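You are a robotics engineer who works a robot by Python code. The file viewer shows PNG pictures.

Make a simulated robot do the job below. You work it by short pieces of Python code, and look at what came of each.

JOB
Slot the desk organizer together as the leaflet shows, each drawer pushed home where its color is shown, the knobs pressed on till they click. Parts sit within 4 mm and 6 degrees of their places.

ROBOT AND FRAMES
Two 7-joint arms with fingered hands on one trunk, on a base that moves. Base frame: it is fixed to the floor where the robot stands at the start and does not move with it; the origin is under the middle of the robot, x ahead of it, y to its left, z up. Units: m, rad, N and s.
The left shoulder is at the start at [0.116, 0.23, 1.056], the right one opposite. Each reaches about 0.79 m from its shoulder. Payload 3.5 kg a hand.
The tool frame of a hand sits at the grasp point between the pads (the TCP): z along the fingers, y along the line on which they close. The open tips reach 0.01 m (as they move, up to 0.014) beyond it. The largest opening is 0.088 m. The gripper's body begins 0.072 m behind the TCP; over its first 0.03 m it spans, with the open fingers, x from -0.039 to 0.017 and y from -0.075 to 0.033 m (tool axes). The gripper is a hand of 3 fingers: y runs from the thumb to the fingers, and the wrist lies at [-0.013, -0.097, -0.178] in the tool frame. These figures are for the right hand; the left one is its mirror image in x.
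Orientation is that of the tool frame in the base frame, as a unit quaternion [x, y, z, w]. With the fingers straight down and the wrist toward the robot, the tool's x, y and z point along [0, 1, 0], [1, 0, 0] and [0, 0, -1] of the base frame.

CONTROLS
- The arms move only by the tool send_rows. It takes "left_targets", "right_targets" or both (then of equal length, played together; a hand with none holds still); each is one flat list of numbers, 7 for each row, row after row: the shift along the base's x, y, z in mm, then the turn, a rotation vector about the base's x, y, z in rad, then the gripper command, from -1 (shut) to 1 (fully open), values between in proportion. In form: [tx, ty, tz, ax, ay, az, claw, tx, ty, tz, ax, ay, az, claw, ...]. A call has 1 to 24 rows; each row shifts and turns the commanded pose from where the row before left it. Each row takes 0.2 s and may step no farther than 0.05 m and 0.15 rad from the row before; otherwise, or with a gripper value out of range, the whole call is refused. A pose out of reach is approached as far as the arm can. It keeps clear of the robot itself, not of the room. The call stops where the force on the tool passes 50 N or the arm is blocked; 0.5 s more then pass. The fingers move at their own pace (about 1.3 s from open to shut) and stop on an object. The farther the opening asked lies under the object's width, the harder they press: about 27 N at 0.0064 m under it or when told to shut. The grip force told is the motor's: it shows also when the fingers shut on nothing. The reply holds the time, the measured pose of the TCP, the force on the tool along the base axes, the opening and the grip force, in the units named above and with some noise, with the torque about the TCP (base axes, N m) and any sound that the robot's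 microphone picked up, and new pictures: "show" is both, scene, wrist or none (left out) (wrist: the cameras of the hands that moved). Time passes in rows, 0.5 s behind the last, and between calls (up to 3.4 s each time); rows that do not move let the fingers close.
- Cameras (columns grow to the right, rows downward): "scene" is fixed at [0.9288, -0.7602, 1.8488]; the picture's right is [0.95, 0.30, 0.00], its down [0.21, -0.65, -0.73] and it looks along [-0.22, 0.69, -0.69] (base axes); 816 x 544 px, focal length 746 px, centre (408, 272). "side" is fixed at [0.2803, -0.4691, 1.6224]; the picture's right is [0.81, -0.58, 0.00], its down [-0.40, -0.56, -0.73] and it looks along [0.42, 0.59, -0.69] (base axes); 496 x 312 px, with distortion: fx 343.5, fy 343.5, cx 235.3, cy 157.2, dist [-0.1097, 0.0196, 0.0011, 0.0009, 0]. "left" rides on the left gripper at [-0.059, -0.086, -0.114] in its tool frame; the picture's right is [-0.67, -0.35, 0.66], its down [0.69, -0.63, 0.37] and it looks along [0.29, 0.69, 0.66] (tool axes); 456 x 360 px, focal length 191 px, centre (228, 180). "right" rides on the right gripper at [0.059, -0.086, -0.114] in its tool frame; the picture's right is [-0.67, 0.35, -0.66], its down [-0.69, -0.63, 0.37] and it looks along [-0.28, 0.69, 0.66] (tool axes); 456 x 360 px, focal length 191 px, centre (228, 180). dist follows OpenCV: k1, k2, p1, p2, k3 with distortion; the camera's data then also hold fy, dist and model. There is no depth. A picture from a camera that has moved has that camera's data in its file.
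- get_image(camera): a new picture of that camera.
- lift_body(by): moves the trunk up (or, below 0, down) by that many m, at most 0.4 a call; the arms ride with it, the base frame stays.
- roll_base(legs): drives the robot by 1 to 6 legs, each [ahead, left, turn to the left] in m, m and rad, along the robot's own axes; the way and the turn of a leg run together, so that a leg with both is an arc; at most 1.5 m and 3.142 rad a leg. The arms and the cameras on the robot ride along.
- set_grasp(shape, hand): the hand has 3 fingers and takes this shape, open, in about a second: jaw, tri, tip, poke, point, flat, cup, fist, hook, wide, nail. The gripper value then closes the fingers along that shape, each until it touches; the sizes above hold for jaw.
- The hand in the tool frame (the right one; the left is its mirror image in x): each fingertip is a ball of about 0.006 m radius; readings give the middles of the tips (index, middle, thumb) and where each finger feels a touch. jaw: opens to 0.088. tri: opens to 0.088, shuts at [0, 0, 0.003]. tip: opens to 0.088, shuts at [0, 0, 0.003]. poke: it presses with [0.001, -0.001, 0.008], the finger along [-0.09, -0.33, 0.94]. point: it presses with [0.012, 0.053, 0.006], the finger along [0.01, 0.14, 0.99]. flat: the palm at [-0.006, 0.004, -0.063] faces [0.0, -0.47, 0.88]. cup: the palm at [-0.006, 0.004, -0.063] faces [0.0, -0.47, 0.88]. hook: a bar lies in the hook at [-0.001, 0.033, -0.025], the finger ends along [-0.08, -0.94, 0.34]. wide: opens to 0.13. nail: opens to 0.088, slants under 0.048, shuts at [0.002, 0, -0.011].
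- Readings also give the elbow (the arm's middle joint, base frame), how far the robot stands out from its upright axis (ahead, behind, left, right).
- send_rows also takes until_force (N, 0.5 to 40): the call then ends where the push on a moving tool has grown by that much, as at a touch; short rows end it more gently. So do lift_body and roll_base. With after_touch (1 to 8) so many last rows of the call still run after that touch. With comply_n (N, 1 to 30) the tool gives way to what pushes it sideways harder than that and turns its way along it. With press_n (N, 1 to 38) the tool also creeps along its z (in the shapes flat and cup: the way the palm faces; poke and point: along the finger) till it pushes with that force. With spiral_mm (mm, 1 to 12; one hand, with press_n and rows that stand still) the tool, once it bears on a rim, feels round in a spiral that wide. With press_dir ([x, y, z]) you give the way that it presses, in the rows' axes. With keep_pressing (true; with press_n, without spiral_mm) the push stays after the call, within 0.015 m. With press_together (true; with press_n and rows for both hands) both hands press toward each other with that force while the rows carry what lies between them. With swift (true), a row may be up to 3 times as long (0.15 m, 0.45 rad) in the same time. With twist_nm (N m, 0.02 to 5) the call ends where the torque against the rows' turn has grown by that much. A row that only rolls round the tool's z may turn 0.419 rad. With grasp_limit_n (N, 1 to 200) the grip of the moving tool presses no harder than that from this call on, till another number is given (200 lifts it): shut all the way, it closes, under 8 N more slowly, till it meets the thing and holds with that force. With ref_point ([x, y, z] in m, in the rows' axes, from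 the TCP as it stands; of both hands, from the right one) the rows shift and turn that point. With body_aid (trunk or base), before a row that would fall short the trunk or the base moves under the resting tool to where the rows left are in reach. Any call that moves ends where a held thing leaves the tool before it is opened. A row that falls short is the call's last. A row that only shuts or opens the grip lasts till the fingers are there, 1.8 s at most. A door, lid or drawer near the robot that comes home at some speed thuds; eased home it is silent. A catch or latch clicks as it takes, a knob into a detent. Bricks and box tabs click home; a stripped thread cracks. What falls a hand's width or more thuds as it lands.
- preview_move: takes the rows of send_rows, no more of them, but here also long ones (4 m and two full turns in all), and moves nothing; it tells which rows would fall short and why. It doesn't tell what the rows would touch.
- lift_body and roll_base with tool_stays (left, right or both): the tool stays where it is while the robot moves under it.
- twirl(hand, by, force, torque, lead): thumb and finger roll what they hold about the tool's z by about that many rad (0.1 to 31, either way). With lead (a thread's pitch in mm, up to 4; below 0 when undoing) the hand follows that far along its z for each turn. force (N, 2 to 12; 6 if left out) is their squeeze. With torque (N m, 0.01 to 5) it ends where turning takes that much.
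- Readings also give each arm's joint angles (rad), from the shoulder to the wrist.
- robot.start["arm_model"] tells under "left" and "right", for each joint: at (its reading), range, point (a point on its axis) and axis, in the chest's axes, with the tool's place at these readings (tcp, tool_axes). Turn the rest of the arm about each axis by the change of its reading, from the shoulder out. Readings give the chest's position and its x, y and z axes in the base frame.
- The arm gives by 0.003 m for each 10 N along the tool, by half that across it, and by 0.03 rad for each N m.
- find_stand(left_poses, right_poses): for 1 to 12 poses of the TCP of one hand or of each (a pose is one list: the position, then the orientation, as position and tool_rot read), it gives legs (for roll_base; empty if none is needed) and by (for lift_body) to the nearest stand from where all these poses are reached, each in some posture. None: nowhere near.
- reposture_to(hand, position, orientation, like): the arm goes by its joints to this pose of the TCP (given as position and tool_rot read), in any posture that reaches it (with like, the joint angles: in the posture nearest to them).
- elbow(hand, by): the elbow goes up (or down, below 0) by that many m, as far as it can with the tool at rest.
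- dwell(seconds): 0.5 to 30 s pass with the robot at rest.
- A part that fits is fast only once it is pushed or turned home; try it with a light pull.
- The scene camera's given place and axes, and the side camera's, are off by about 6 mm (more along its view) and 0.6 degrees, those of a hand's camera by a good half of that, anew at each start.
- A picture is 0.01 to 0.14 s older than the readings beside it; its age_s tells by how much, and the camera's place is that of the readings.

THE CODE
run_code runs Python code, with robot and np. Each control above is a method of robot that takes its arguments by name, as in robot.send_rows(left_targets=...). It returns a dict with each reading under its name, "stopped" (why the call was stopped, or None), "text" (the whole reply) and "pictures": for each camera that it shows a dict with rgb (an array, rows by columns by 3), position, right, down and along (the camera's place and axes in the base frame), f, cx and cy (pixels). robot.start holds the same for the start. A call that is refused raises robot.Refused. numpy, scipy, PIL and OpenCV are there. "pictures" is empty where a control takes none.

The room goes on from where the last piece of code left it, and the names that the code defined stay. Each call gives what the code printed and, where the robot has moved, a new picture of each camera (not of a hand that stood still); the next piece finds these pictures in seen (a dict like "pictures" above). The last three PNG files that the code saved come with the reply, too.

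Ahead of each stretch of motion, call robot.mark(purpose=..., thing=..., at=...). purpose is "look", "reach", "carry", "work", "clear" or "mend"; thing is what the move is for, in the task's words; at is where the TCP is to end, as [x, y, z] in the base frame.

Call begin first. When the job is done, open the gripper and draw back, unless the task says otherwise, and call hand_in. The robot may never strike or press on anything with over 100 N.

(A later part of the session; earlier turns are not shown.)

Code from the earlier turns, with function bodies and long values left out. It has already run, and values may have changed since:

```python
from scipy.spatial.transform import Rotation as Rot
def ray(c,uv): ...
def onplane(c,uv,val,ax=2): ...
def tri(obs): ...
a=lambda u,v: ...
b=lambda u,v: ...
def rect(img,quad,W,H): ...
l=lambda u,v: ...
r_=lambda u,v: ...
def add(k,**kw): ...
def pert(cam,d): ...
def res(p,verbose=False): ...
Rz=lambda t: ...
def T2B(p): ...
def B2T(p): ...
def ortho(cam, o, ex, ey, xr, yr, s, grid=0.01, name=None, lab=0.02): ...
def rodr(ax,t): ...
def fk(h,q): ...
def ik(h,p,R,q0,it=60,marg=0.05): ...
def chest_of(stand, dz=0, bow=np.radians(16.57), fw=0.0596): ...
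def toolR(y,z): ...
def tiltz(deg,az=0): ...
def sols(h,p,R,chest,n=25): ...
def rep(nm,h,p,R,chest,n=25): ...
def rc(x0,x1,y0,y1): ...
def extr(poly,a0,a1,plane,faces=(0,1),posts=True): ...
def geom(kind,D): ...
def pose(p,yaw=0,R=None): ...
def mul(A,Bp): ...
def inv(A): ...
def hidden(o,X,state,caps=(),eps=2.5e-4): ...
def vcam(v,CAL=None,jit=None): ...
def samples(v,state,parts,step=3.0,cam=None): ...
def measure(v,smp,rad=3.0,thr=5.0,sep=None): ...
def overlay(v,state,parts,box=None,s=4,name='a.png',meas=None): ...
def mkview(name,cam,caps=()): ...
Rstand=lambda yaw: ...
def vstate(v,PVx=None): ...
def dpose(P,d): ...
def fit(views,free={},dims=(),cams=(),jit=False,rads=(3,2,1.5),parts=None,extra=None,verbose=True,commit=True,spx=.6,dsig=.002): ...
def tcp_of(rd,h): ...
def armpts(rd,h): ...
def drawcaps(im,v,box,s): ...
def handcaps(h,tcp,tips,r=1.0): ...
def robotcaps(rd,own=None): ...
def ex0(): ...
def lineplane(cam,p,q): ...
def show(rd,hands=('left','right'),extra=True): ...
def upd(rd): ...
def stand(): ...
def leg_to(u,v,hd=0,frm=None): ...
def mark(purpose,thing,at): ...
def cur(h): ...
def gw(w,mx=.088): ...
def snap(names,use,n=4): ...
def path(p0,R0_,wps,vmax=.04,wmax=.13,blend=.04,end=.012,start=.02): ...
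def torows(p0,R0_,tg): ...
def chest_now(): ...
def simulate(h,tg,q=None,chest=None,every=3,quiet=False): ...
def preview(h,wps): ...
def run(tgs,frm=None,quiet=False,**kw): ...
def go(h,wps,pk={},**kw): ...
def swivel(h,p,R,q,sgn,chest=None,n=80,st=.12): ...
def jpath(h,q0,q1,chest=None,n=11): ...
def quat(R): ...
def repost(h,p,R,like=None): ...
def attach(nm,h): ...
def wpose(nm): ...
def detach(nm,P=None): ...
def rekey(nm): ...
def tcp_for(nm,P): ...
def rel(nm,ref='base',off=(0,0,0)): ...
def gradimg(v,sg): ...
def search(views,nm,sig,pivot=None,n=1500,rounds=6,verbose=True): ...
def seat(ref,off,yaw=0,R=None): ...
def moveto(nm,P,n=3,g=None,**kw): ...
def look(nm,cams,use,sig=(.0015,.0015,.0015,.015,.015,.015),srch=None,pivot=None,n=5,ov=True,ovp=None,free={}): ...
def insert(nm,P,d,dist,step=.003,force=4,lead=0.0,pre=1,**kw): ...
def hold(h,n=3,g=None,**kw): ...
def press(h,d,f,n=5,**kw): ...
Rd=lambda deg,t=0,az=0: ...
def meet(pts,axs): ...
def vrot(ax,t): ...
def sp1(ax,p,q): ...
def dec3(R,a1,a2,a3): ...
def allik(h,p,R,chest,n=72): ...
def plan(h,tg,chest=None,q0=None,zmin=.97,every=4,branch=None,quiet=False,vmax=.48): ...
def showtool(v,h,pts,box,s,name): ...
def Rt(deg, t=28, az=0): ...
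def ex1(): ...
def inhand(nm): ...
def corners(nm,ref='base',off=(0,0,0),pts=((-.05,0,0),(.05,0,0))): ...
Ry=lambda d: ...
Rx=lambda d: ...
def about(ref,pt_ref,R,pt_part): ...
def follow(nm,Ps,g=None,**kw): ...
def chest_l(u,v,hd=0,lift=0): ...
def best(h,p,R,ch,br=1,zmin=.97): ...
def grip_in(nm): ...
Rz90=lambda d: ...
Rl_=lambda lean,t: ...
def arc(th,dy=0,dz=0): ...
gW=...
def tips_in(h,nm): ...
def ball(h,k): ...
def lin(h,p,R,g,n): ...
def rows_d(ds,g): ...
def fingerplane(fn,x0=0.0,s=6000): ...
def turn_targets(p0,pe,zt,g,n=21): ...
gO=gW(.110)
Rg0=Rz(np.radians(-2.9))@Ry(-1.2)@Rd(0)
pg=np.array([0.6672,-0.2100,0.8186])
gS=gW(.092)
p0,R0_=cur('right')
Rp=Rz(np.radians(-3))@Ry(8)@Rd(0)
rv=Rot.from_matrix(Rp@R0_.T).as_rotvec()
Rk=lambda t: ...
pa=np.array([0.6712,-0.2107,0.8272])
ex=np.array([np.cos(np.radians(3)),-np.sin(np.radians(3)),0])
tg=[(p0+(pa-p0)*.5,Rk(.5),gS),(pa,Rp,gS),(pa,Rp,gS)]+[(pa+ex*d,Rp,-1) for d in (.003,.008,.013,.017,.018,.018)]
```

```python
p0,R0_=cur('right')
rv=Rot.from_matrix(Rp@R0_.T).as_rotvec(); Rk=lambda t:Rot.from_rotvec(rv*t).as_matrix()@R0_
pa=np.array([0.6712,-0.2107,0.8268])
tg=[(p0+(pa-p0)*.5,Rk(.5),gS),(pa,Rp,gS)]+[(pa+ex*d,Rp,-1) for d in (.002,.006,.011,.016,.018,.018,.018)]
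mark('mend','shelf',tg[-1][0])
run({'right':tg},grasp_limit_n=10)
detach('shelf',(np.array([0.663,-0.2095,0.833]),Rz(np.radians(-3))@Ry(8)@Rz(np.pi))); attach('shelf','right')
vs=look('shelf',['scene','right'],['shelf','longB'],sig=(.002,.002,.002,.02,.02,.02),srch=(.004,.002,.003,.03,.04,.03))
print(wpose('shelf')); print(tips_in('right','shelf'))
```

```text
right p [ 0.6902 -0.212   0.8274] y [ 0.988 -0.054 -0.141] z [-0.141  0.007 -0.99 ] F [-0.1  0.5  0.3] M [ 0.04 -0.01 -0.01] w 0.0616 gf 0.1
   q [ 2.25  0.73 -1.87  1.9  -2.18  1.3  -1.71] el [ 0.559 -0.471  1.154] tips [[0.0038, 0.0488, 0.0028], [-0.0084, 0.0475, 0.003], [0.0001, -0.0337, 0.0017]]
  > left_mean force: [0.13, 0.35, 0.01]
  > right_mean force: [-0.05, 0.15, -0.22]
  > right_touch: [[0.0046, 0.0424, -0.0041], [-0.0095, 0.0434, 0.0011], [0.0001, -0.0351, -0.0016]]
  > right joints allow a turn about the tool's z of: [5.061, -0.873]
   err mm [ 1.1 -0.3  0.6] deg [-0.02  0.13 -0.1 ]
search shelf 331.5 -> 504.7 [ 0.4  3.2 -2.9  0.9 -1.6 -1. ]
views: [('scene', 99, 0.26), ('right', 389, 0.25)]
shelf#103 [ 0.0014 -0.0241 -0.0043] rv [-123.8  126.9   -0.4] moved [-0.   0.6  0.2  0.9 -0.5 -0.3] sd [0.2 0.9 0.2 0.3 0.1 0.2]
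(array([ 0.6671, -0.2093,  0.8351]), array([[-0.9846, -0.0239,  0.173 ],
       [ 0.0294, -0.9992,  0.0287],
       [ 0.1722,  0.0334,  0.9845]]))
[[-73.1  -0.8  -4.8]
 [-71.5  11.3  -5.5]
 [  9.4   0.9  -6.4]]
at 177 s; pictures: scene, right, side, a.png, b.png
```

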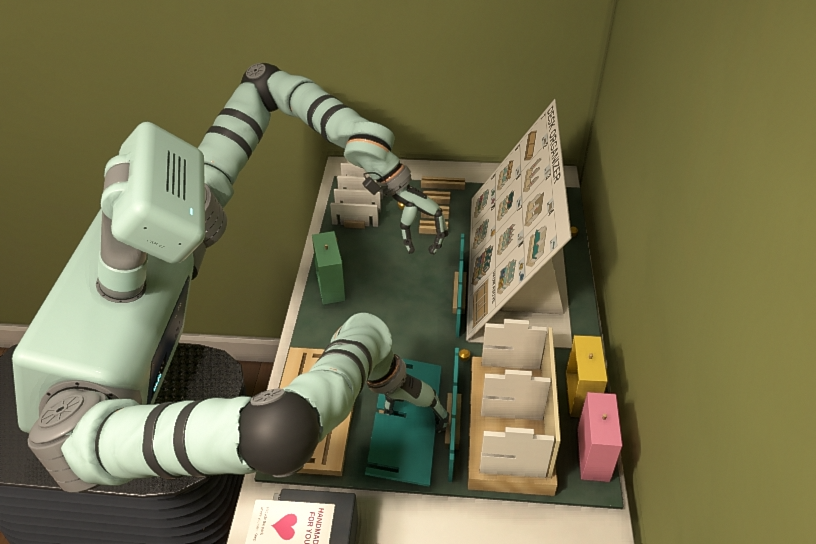

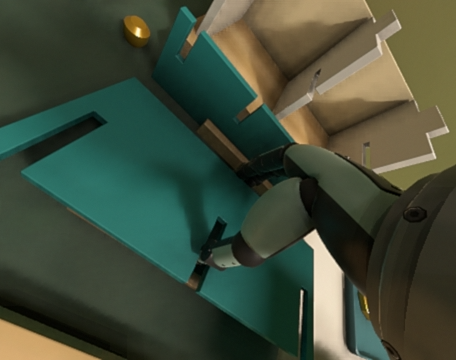

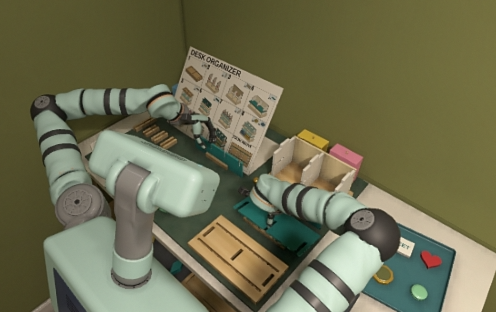

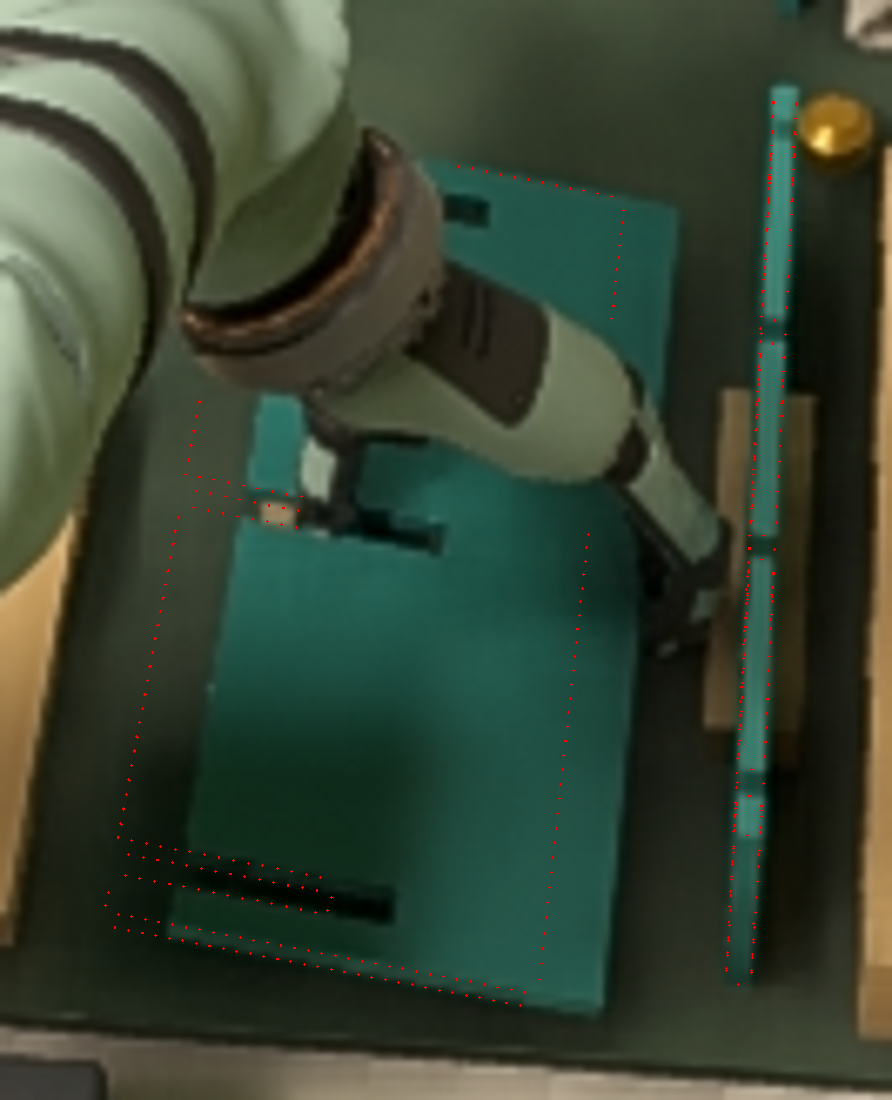

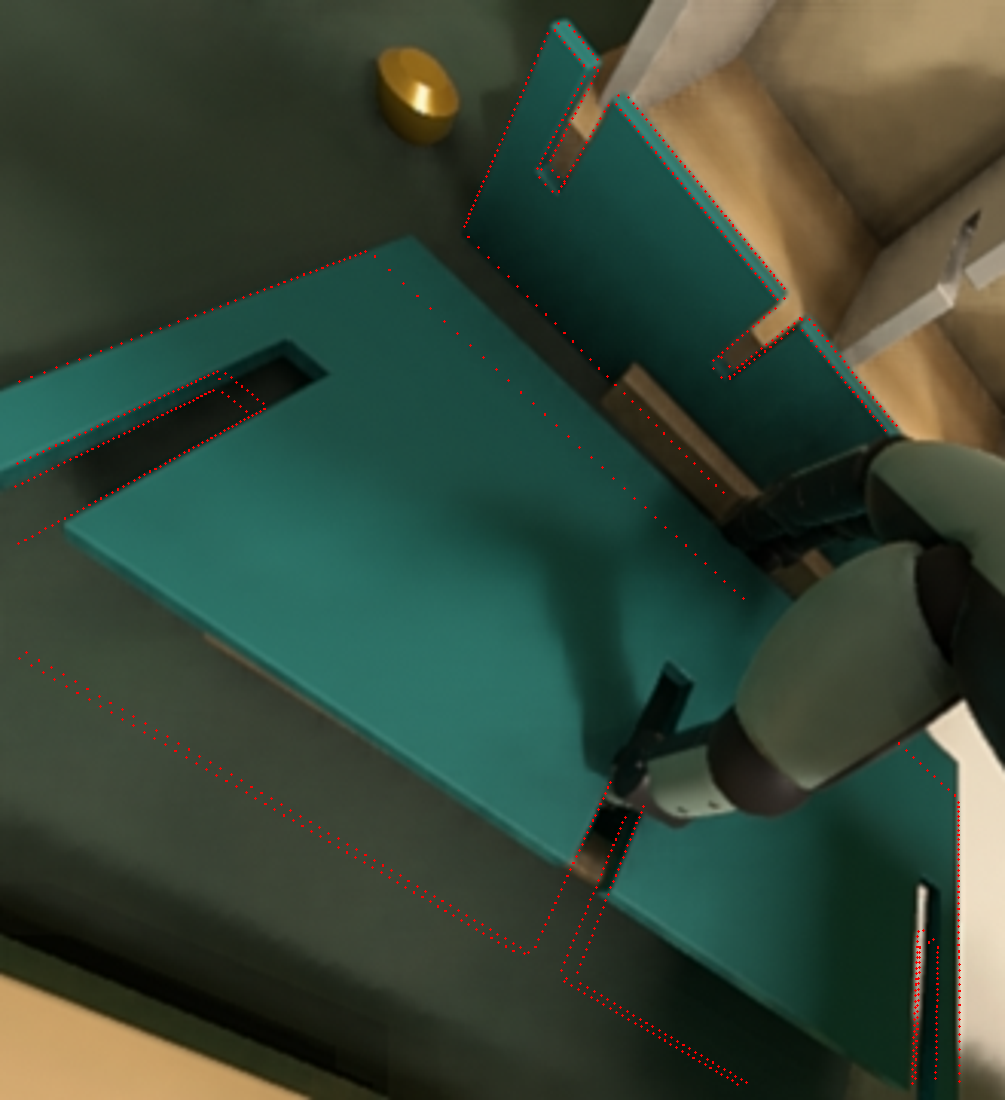

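```python
r=robot.get_image(camera='right'); print({k:v for k,v in r.items() if k not in('pictures',)})
detach('shelf',(np.array([0.684,-0.2095,0.831]),Rz(np.radians(-3))@Ry(9)@Rz(np.pi))); attach('shelf','right')
vs=look('shelf',['scene','right'],['shelf','longB'],sig=(.002,.002,.002,.02,.02,.02),srch=(.003,.002,.003,.03,.04,.03))
print(wpose('shelf')); print(tips_in('right','shelf'))
```

```text
{'stopped': None, 'text': 'taken', 'taken': ''}
search shelf 417.7 -> 1033.6 [-0.1 -2.2 -1.5  0.5 -1.8 -1.4]
views: [('scene', 144, 0.24), ('right', 642, 0.19)]
shelf#106 [ 0.0017 -0.0094 -0.004 ] rv [-124.   126.9   -0.7] moved [-0.3 -0.4  0.1  0.2 -0.3  0.1] sd [0.2 0.2 0.2 0.2 0.1 0.1]
(array([ 0.6816, -0.2098,  0.8327]), array([[-0.9854, -0.0256,  0.1683],
       [ 0.0307, -0.9991,  0.0281],
       [ 0.1675,  0.0329,  0.9853]]))
[[-58.4  -1.   -5.3]
 [-56.8  11.2  -6. ]
 [ 24.2   0.8  -6.4]]
at 177 s; pictures: a.png, b.png
```

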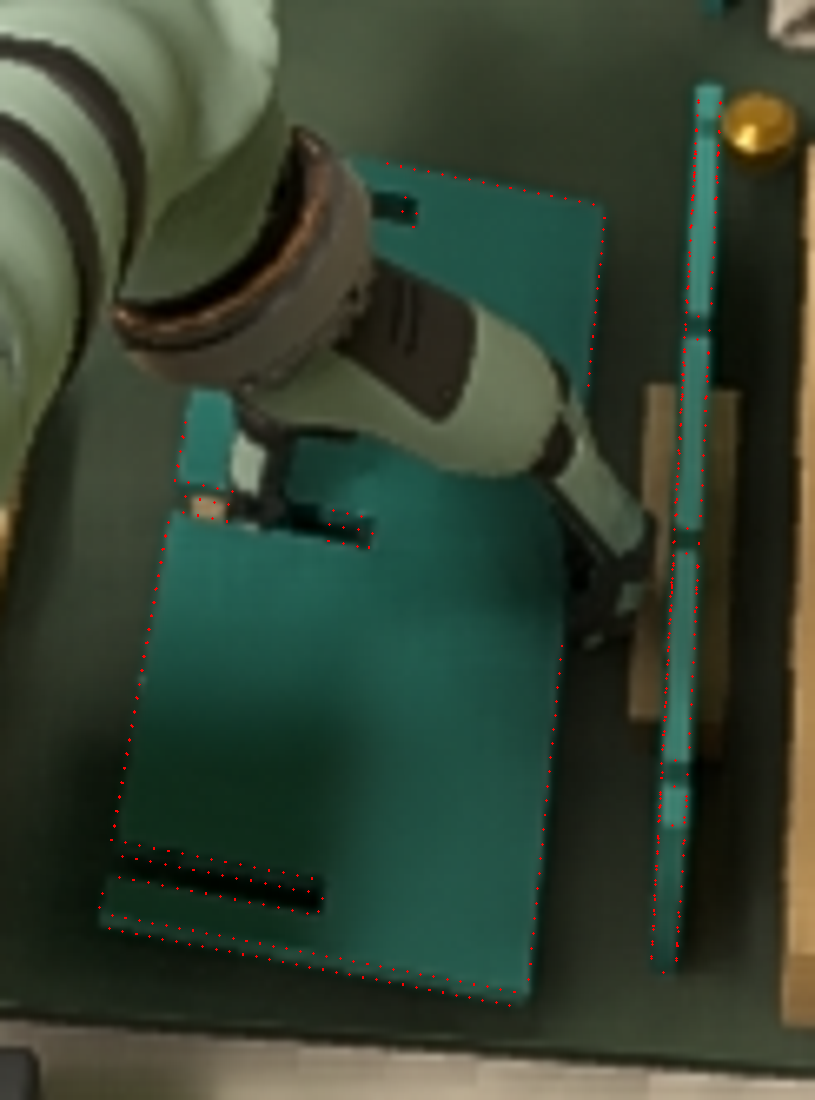

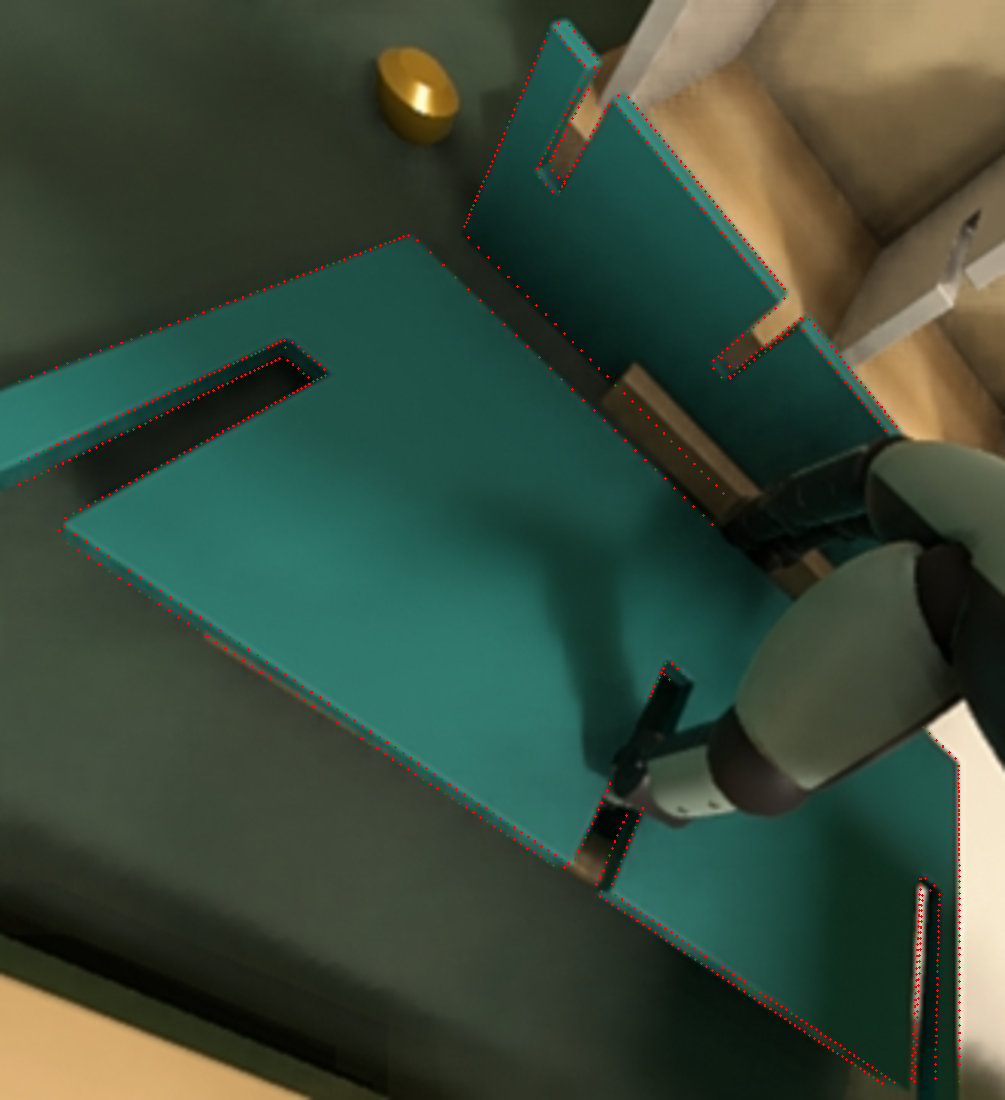

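```python
hold('right',4,-1,grasp_limit_n=10)
vs=look('shelf',['scene','right'],['shelf','longB'],sig=(.002,.002,.002,.02,.02,.02),srch=(.003,.006,.003,.03,.04,.03))
print(wpose('shelf')); print(tips_in('right','shelf'))
```

```text
right p [ 0.6902 -0.212   0.8275] y [ 0.988 -0.054 -0.141] z [-0.141  0.007 -0.99 ] F [ 0.4 -0.2 -0.1] M [-0.03  0.02  0.  ] w 0.0593 gf 0.1
   q [ 2.25  0.73 -1.87  1.9  -2.18  1.3  -1.71] el [ 0.559 -0.471  1.154] tips [[0.0056, 0.0468, 0.0026], [-0.0084, 0.0475, 0.003], [-0.0007, -0.0248, 0.0027]]
  > left_mean force: [-0.25, -0.03, 0.2]
  > right_mean force: [0.07, -0.22, 0.21]
  > right_touch: [[0.0052, 0.041, -0.0007], [-0.009, 0.042, 0.0019], [0.0011, -0.0259, 0.0015]]
  > right joints allow a turn about the tool's z of: [5.061, -0.873]
   err mm [0.  0.  0.1] deg [0. 0. 0.]
search shelf 689.1 -> 1024.4 [ 0.1 -0.3  2.1 -2.   1.2 -0.5]
views: [('scene', 146, 0.25), ('right', 648, 0.16)]
shelf#107 [ 0.0013 -0.0102 -0.0019] rv [-125.   128.7   -1.5] moved [-0.5 -0.5 -0.   0.3 -0.2  0.2] sd [0.2 0.2 0.2 0.2 0.1 0.1]
(array([ 0.6805, -0.2102,  0.8308]), array([[-0.9903, -0.0222,  0.1372],
       [ 0.0241, -0.9996,  0.0126],
       [ 0.1369,  0.0158,  0.9905]]))
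[[-57.1  -2.7  -4.7]
 [-57.4  11.3  -5.4]
 [ 14.7   1.5  -4.6]]
at 178 s; pictures: scene, side, a.png, b.png
```

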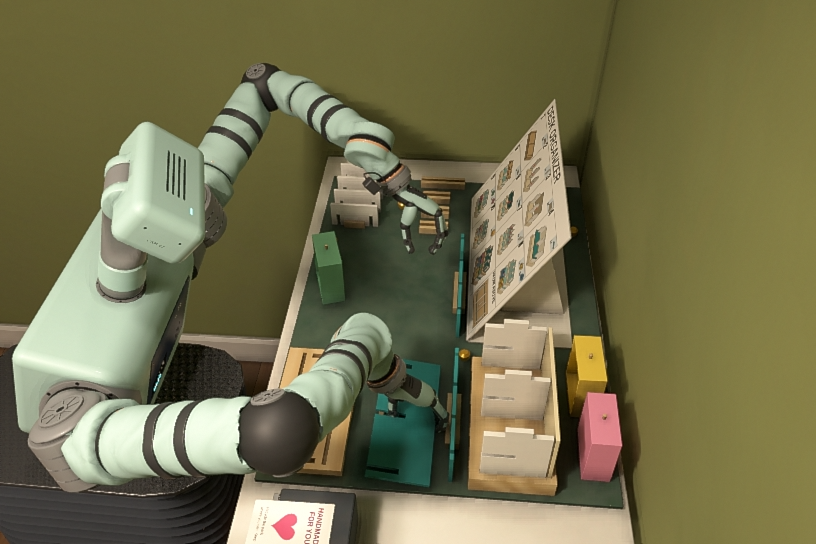

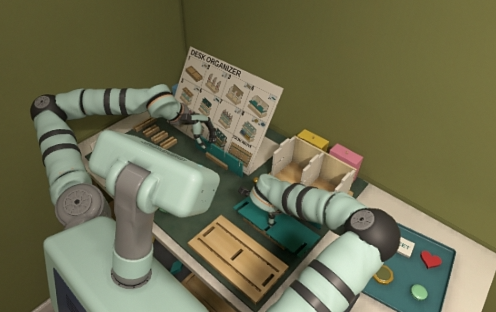

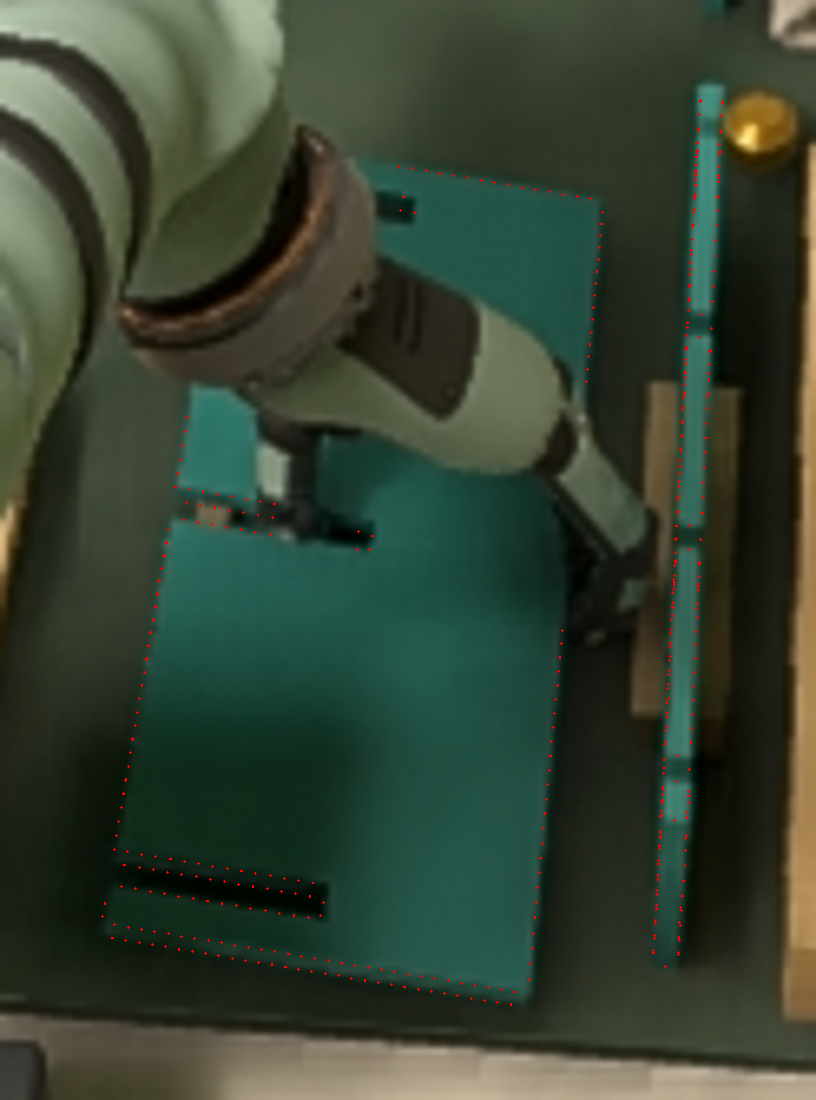

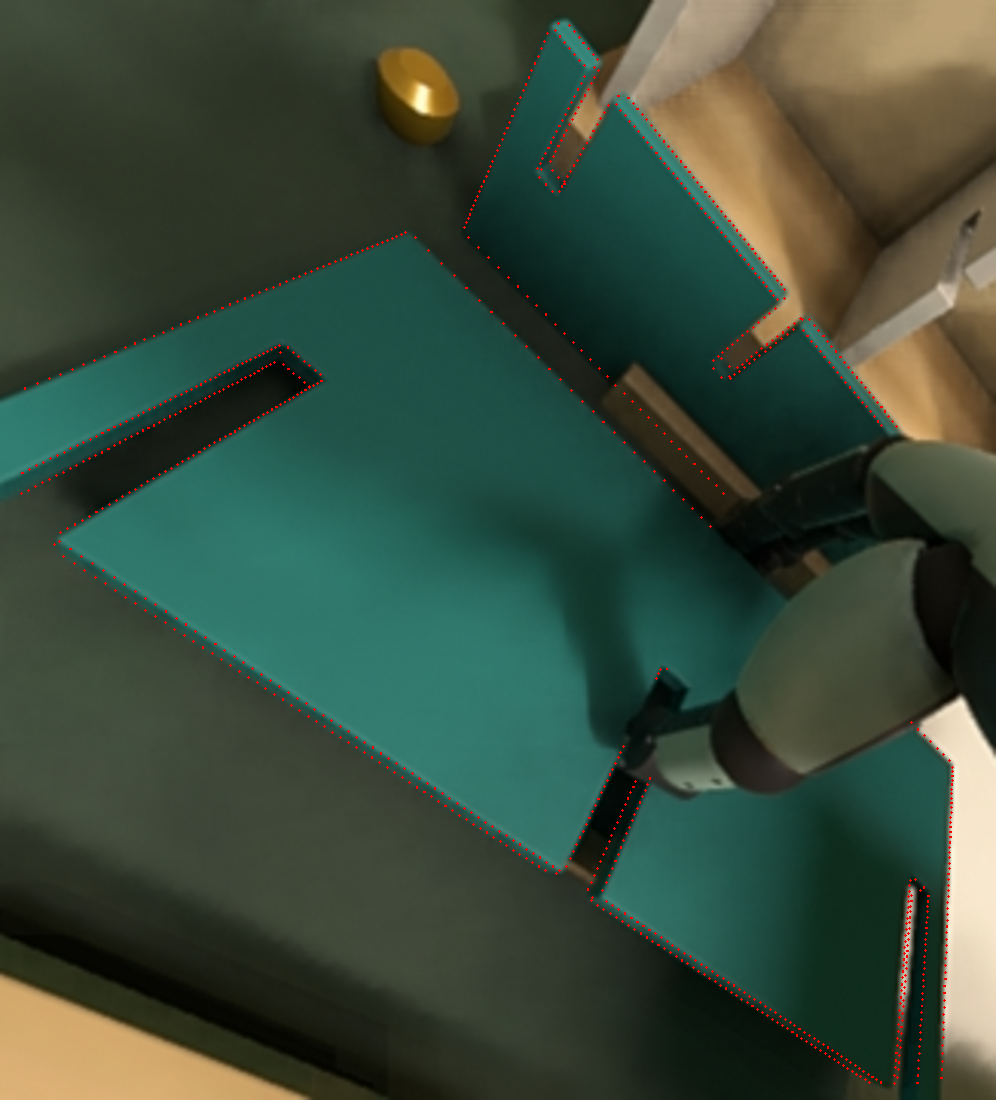

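```python
p0,R0_=cur('right'); fb=np.array([-.002,.047,.003]); c=p0+R0_@fb; print(c)
R1=Rz(np.radians(-2.2))@Rd(0); rv=Rot.from_matrix(R1@R0_.T).as_rotvec(); tg=[]
for t in (.25,.5,.75,1,1,1,1,1,1):
    R=Rot.from_rotvec(rv*t).as_matrix()@R0_; tg.append((c+np.array([0,0,(0.8186-c[2])*t])-R@fb,R,-1))
mark('mend','shelf',tg[-1][0])
run({'right':tg},grasp_limit_n=10)
detach('shelf',(np.array([0.680,-0.210,0.8268]),Rz(np.radians(178.4)))); attach('shelf','right')
vs=look('shelf',['scene','right'],['shelf','longB'],sig=(.002,.002,.002,.02,.02,.02),srch=(.003,.004,.002,.02,.02,.02))
print(wpose('shelf')); print(tips_in('right','shelf'))
```

```text
[ 0.7362 -0.2165  0.8179]
right p [ 0.6891 -0.2119  0.8211] y [ 0.999 -0.037 -0.001] z [-0.001  0.002 -1.   ] F [-0.5  0.7  0.6] M [ 0.    0.01 -0.02] w 0.0483 gf 10.4
   q [ 2.27  0.7  -1.92  1.99 -2.4   1.33 -1.53] el [ 0.56  -0.463  1.153] tips [[0.0052, 0.0377, 0.0031], [-0.0087, 0.0382, 0.0046], [0.0003, -0.0184, 0.0025]]
  > left_mean force: [-0.17, 0.02, -0.06]
  > right_mean force: [0.56, 0.23, 0.78]
  > right_touch: [[0.0055, 0.0352, -0.0024], [-0.0086, 0.0363, -0.0013], [0.0006, -0.0194, -0.0032]]
  > right joints allow a turn about the tool's z of: [5.411, -1.047]
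   err mm [-0.1  0.8 -0.5] deg [0.09 0.07 0.06]
search shelf 541.0 -> 1043.9 [ 0.7 -5.8 -0.9 -0.4  0.2 -1.7]
views: [('scene', 93, 0.15), ('right', 579, 0.24)]
shelf#110 [ 0.0014 -0.0153 -0.0061] rv [ 124.9 -129.5    0.4] moved [-0.8 -0.3  0.5  0.2 -0.2  0.1] sd [0.2 0.2 0.2 0.2 0.1 0.1]
(array([ 0.6739, -0.2099,  0.8272]), array([[-1.    , -0.0011, -0.0033],
       [ 0.0011, -1.    , -0.0002],
       [-0.0033, -0.0002,  1.    ]]))
[[-53.1  -1.9  -9.4]
 [-53.1  12.1 -11. ]
 [  3.2   1.   -8.6]]
at 180 s; pictures: scene, right, side, a.png, b.png
```

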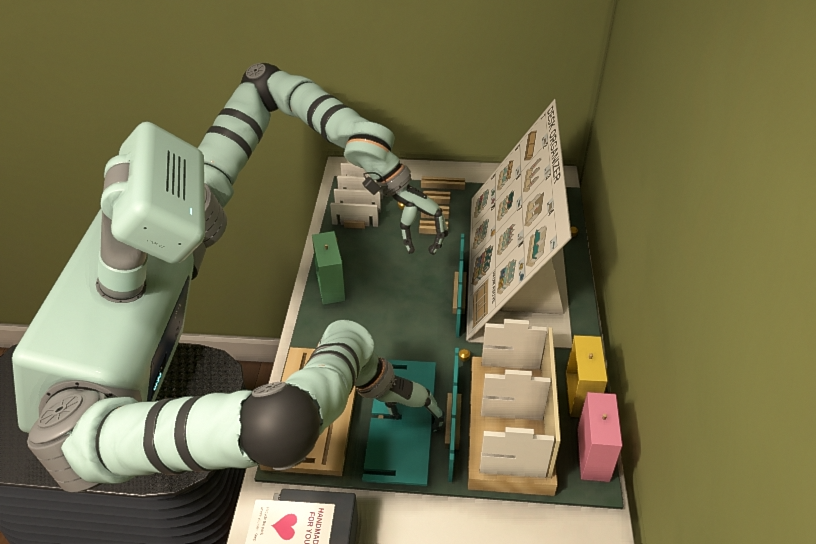

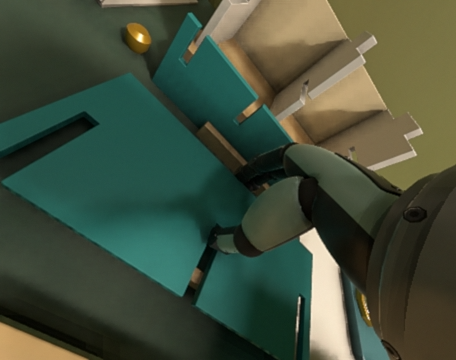

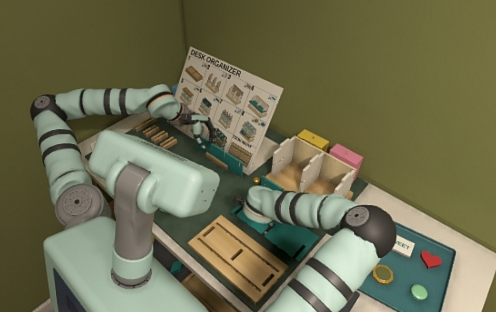

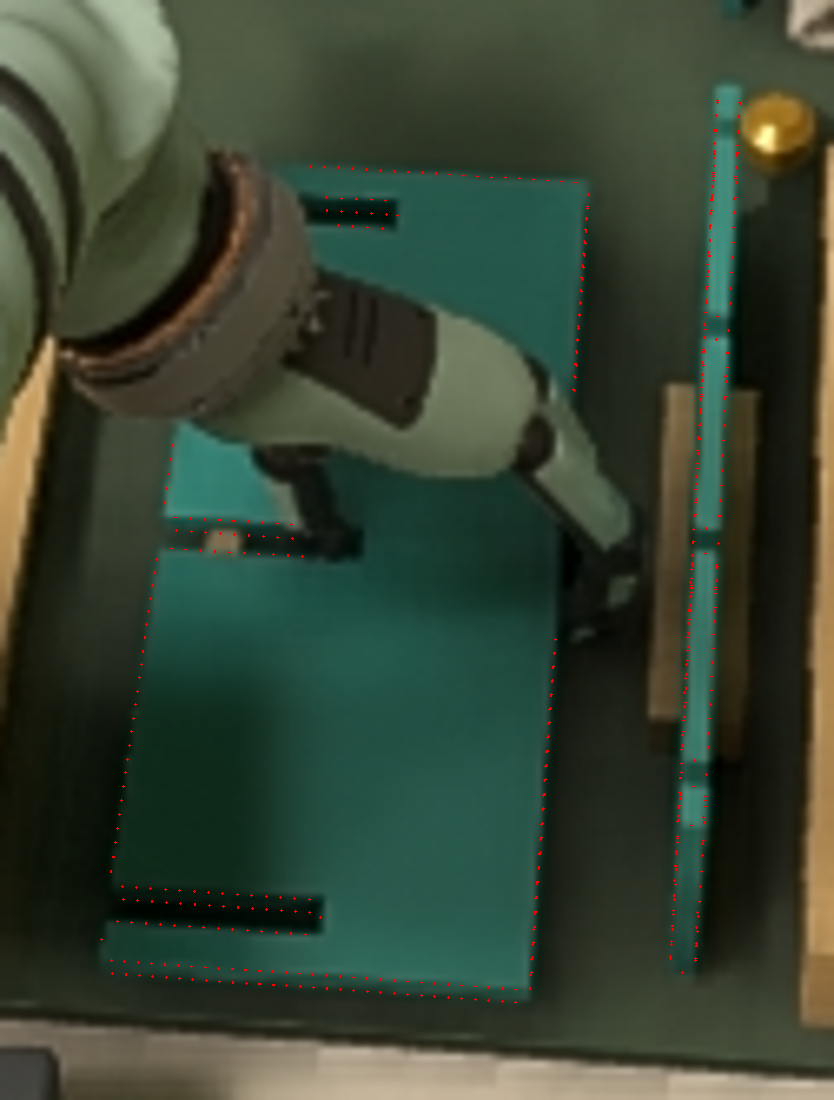

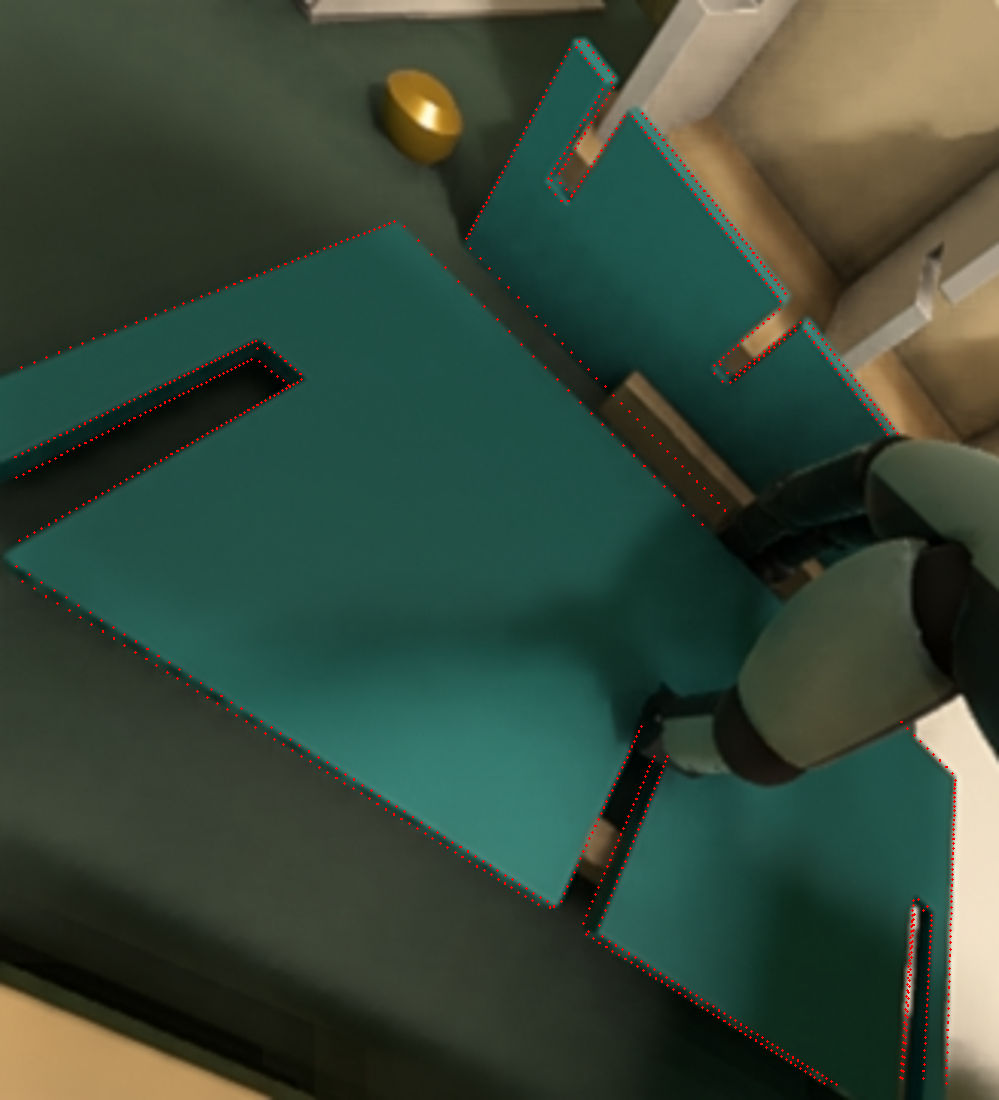

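```python
PB=wpose('base'); yb=np.arctan2(PB[1][1,0],PB[1][0,0]); print(PB[0],np.degrees(yb))
P0=wpose('shelf'); y0=np.pi; tot=-np.pi+yb
Ps=[(P0[0]+[0,0,.004],P0[1]),(P0[0]+[-.001,0,.013],Rz(y0)),(P0[0]+[-.005,0,.025],Rz(y0))]
s=np.r_[.3,.7,np.ones(20),.7,.3]; fr=np.cumsum(s)/s.sum()
for k,f in enumerate(fr):
    yw=y0+f*tot; ext=.05*abs(np.cos(yw))+.12*abs(np.sin(yw))
    u=min(0.665,0.741-.13*min(1,abs(np.sin(yw))/np.sin(np.radians(50)))**.7,0.741-ext)
    z=min(.866,P0[0][2]+.025+.007*(k+1),0.843+.007*(len(fr)-1-k))
    Ps.append((np.array([u,P0[0][1]+(PB[0][1]-P0[0][1])*f,z]),Rz(yw)))
tg=[tuple(tcp_for('shelf',P))+(-1,) for P in Ps]
rows=np.array(torows(*cur('right'),tg)).reshape(-1,7); print(len(tg),np.linalg.norm(rows[:,3:6],axis=1).max(),np.linalg.norm(rows[:,:3],axis=1).max())
simulate('right',tg,every=5)
mark('carry','shelf',tg[-1][0])
m=run({'right':tg[:3]})
vs=look('shelf',['scene','right'],['shelf','longB'],sig=(.002,.002,.002,.02,.02,.02),srch=(.002,.002,.002,.03,.03,.02),ov=False)
print(wpose('shelf')); print(tips_in('right','shelf'))
Pn=wpose('shelf'); ok=m['right_gripper_force']>8 and Pn[1][2,2]>np.cos(np.radians(4)) and not m['stopped']
print(ok)
if ok:
    tg=[tuple(tcp_for('shelf',P))+(-1,) for P in Ps[3:]]
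    r=np.array(torows(*cur('right'),tg)).reshape(-1,7); print(np.linalg.norm(r[:,3:6],axis=1).max())
    run({'right':tg})
    vs=look('shelf',['scene','side','right'],['shelf','top','longB'],sig=(.002,.002,.002,.02,.02,.02),srch=(.002,.002,.002,.04,.04,.03))
    print(wpose('shelf')); print(tips_in('right','shelf'))
```

```text
[ 0.8533 -0.2034  0.8414] -0.10285864498328907
27 0.14288126707313173 14.670247779126187
0 ok [ 0.689 -0.212  0.825] q [ 2.26  0.7  -1.92  1.97 -2.39  1.32 -1.55] el [ 0.56 -0.46  1.16] wr [ 0.59 -0.22  1.  ]
5 ok [ 0.673 -0.215  0.86 ] q [ 2.37  0.67 -1.89  1.97 -2.26  1.54 -1.44] el [ 0.55 -0.44  1.18] wr [ 0.58 -0.2   1.04]
10 ok [ 0.618 -0.222  0.86 ] q [ 2.39  0.51 -1.83  1.88 -2.04  1.95 -1.02] el [ 0.55 -0.4   1.18] wr [ 0.56 -0.15  1.04]
15 ok [ 0.607 -0.221  0.86 ] q [ 2.3   0.45 -1.79  1.62 -1.84  2.2  -0.7 ] el [ 0.56 -0.38  1.15] wr [ 0.61 -0.12  1.04]
20 ok [ 0.612 -0.213  0.86 ] q [ 2.14  0.47 -1.68  1.4  -1.69  2.29 -0.22] el [ 0.58 -0.4   1.11] wr [ 0.68 -0.14  1.04]
25 ok [ 0.65  -0.202  0.844] q [ 1.95  0.5  -1.51  1.18 -1.57  2.16  0.33] el [ 0.59 -0.42  1.06] wr [ 0.75 -0.19  1.02]
26 ok [ 0.65  -0.201  0.837] q [ 1.93  0.51 -1.49  1.19 -1.57  2.12  0.38] el [ 0.59 -0.43  1.05] wr [ 0.75 -0.19  1.02]
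right p [ 0.6841 -0.2104  0.8463] y [ 0.999 -0.037  0.002] z [ 0.002  0.001 -1.   ] F [ 0.1 -0.2 -1.7] M [ 0.02 -0.   -0.02] w 0.0469 gf 10.0
   q [ 2.32  0.73 -1.9   2.01 -2.35  1.35 -1.57] el [ 0.55  -0.467  1.169] tips [[0.0062, 0.0381, 0.0041], [-0.0091, 0.037, 0.0039], [-0.0002, -0.0168, 0.0026]]
  > right_touch: [[0.0059, 0.0359, -0.0019], [-0.0087, 0.0366, -0.003], [0.0001, -0.0185, -0.0021]]
  > right joints allow a turn about the tool's z of: [5.061, -1.047]
   err mm [0.  1.4 0.2] deg [-0.01 -0.35 -0.06]
search shelf 436.0 -> 1056.5 [-1.7  0.2 -0.2 -1.5 -2.6 -1.3]
views: [('scene', 154, 0.18), ('right', 424, 0.23)]
shelf#111 [-0.0007 -0.0156 -0.0066] rv [-122.7  130.3   -5. ] moved [-0.4 -0.4 -0.3  0.1 -0.2 -0. ] sd [0.2 0.2 0.3 0.2 0.1 0.1]
(array([ 0.6686, -0.2105,  0.8529]), array([[-0.9994,  0.0213, -0.0289],
       [-0.0227, -0.9985,  0.0499],
       [-0.0278,  0.0505,  0.9983]]))
[[-53.7  -4.3 -11.9]
 [-51.7  10.9 -12.5]
 [  1.5  -1.   -9.2]]
True
0.14288126707313173
right p [ 0.6487 -0.2047  0.8362] y [-0.998  0.055 -0.028] z [ 0.025 -0.056 -0.998] F [ 0.1  0.4 -0.2] M [-0.01 -0.03 -0.01] w 0.0477 gf 10.1
   q [ 1.96  0.52 -1.51  1.24 -1.57  2.11  0.46] el [ 0.589 -0.43   1.059] tips [[0.0053, 0.0385, 0.004], [-0.0095, 0.0369, 0.0037], [-0.0002, -0.0168, 0.0026]]
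  > right_touch: [[0.0054, 0.0361, -0.0023], [-0.0101, 0.0357, -0.0034], [0.0013, -0.0174, -0.0027]]
  > right joints allow a turn about the tool's z of: [2.094, -4.363]
   err mm [-0.9 -1.2  0.2] deg [-0.26  0.06  0.31]
search shelf 599.2 -> 1072.3 [-1.2  3.   1.1  0.1 -1.   0.9]
views: [('scene', 149, 0.16), ('side', 181, 0.08), ('right', 643, 0.21)]
shelf#112 [-0.0009 -0.0134 -0.0052] rv [-123.2  128.6   -5.3] moved [ 1.1 -0.9  0.3  0.4  0.2  0. ] sd [0.2 0.3 0.2 0.2 0.1 0.1]
(array([ 0.6621, -0.2043,  0.8418]), array([[ 0.9999,  0.0124, -0.0091],
       [-0.0125,  0.9999, -0.0097],
       [ 0.0089,  0.0098,  0.9999]]))
[[-52.   -4.6  -9.9]
 [-49.7  10.1 -10.5]
 [  3.5  -1.3  -7.7]]
at 186 s; pictures: scene, right, side, a.png, b.png, c.png
```

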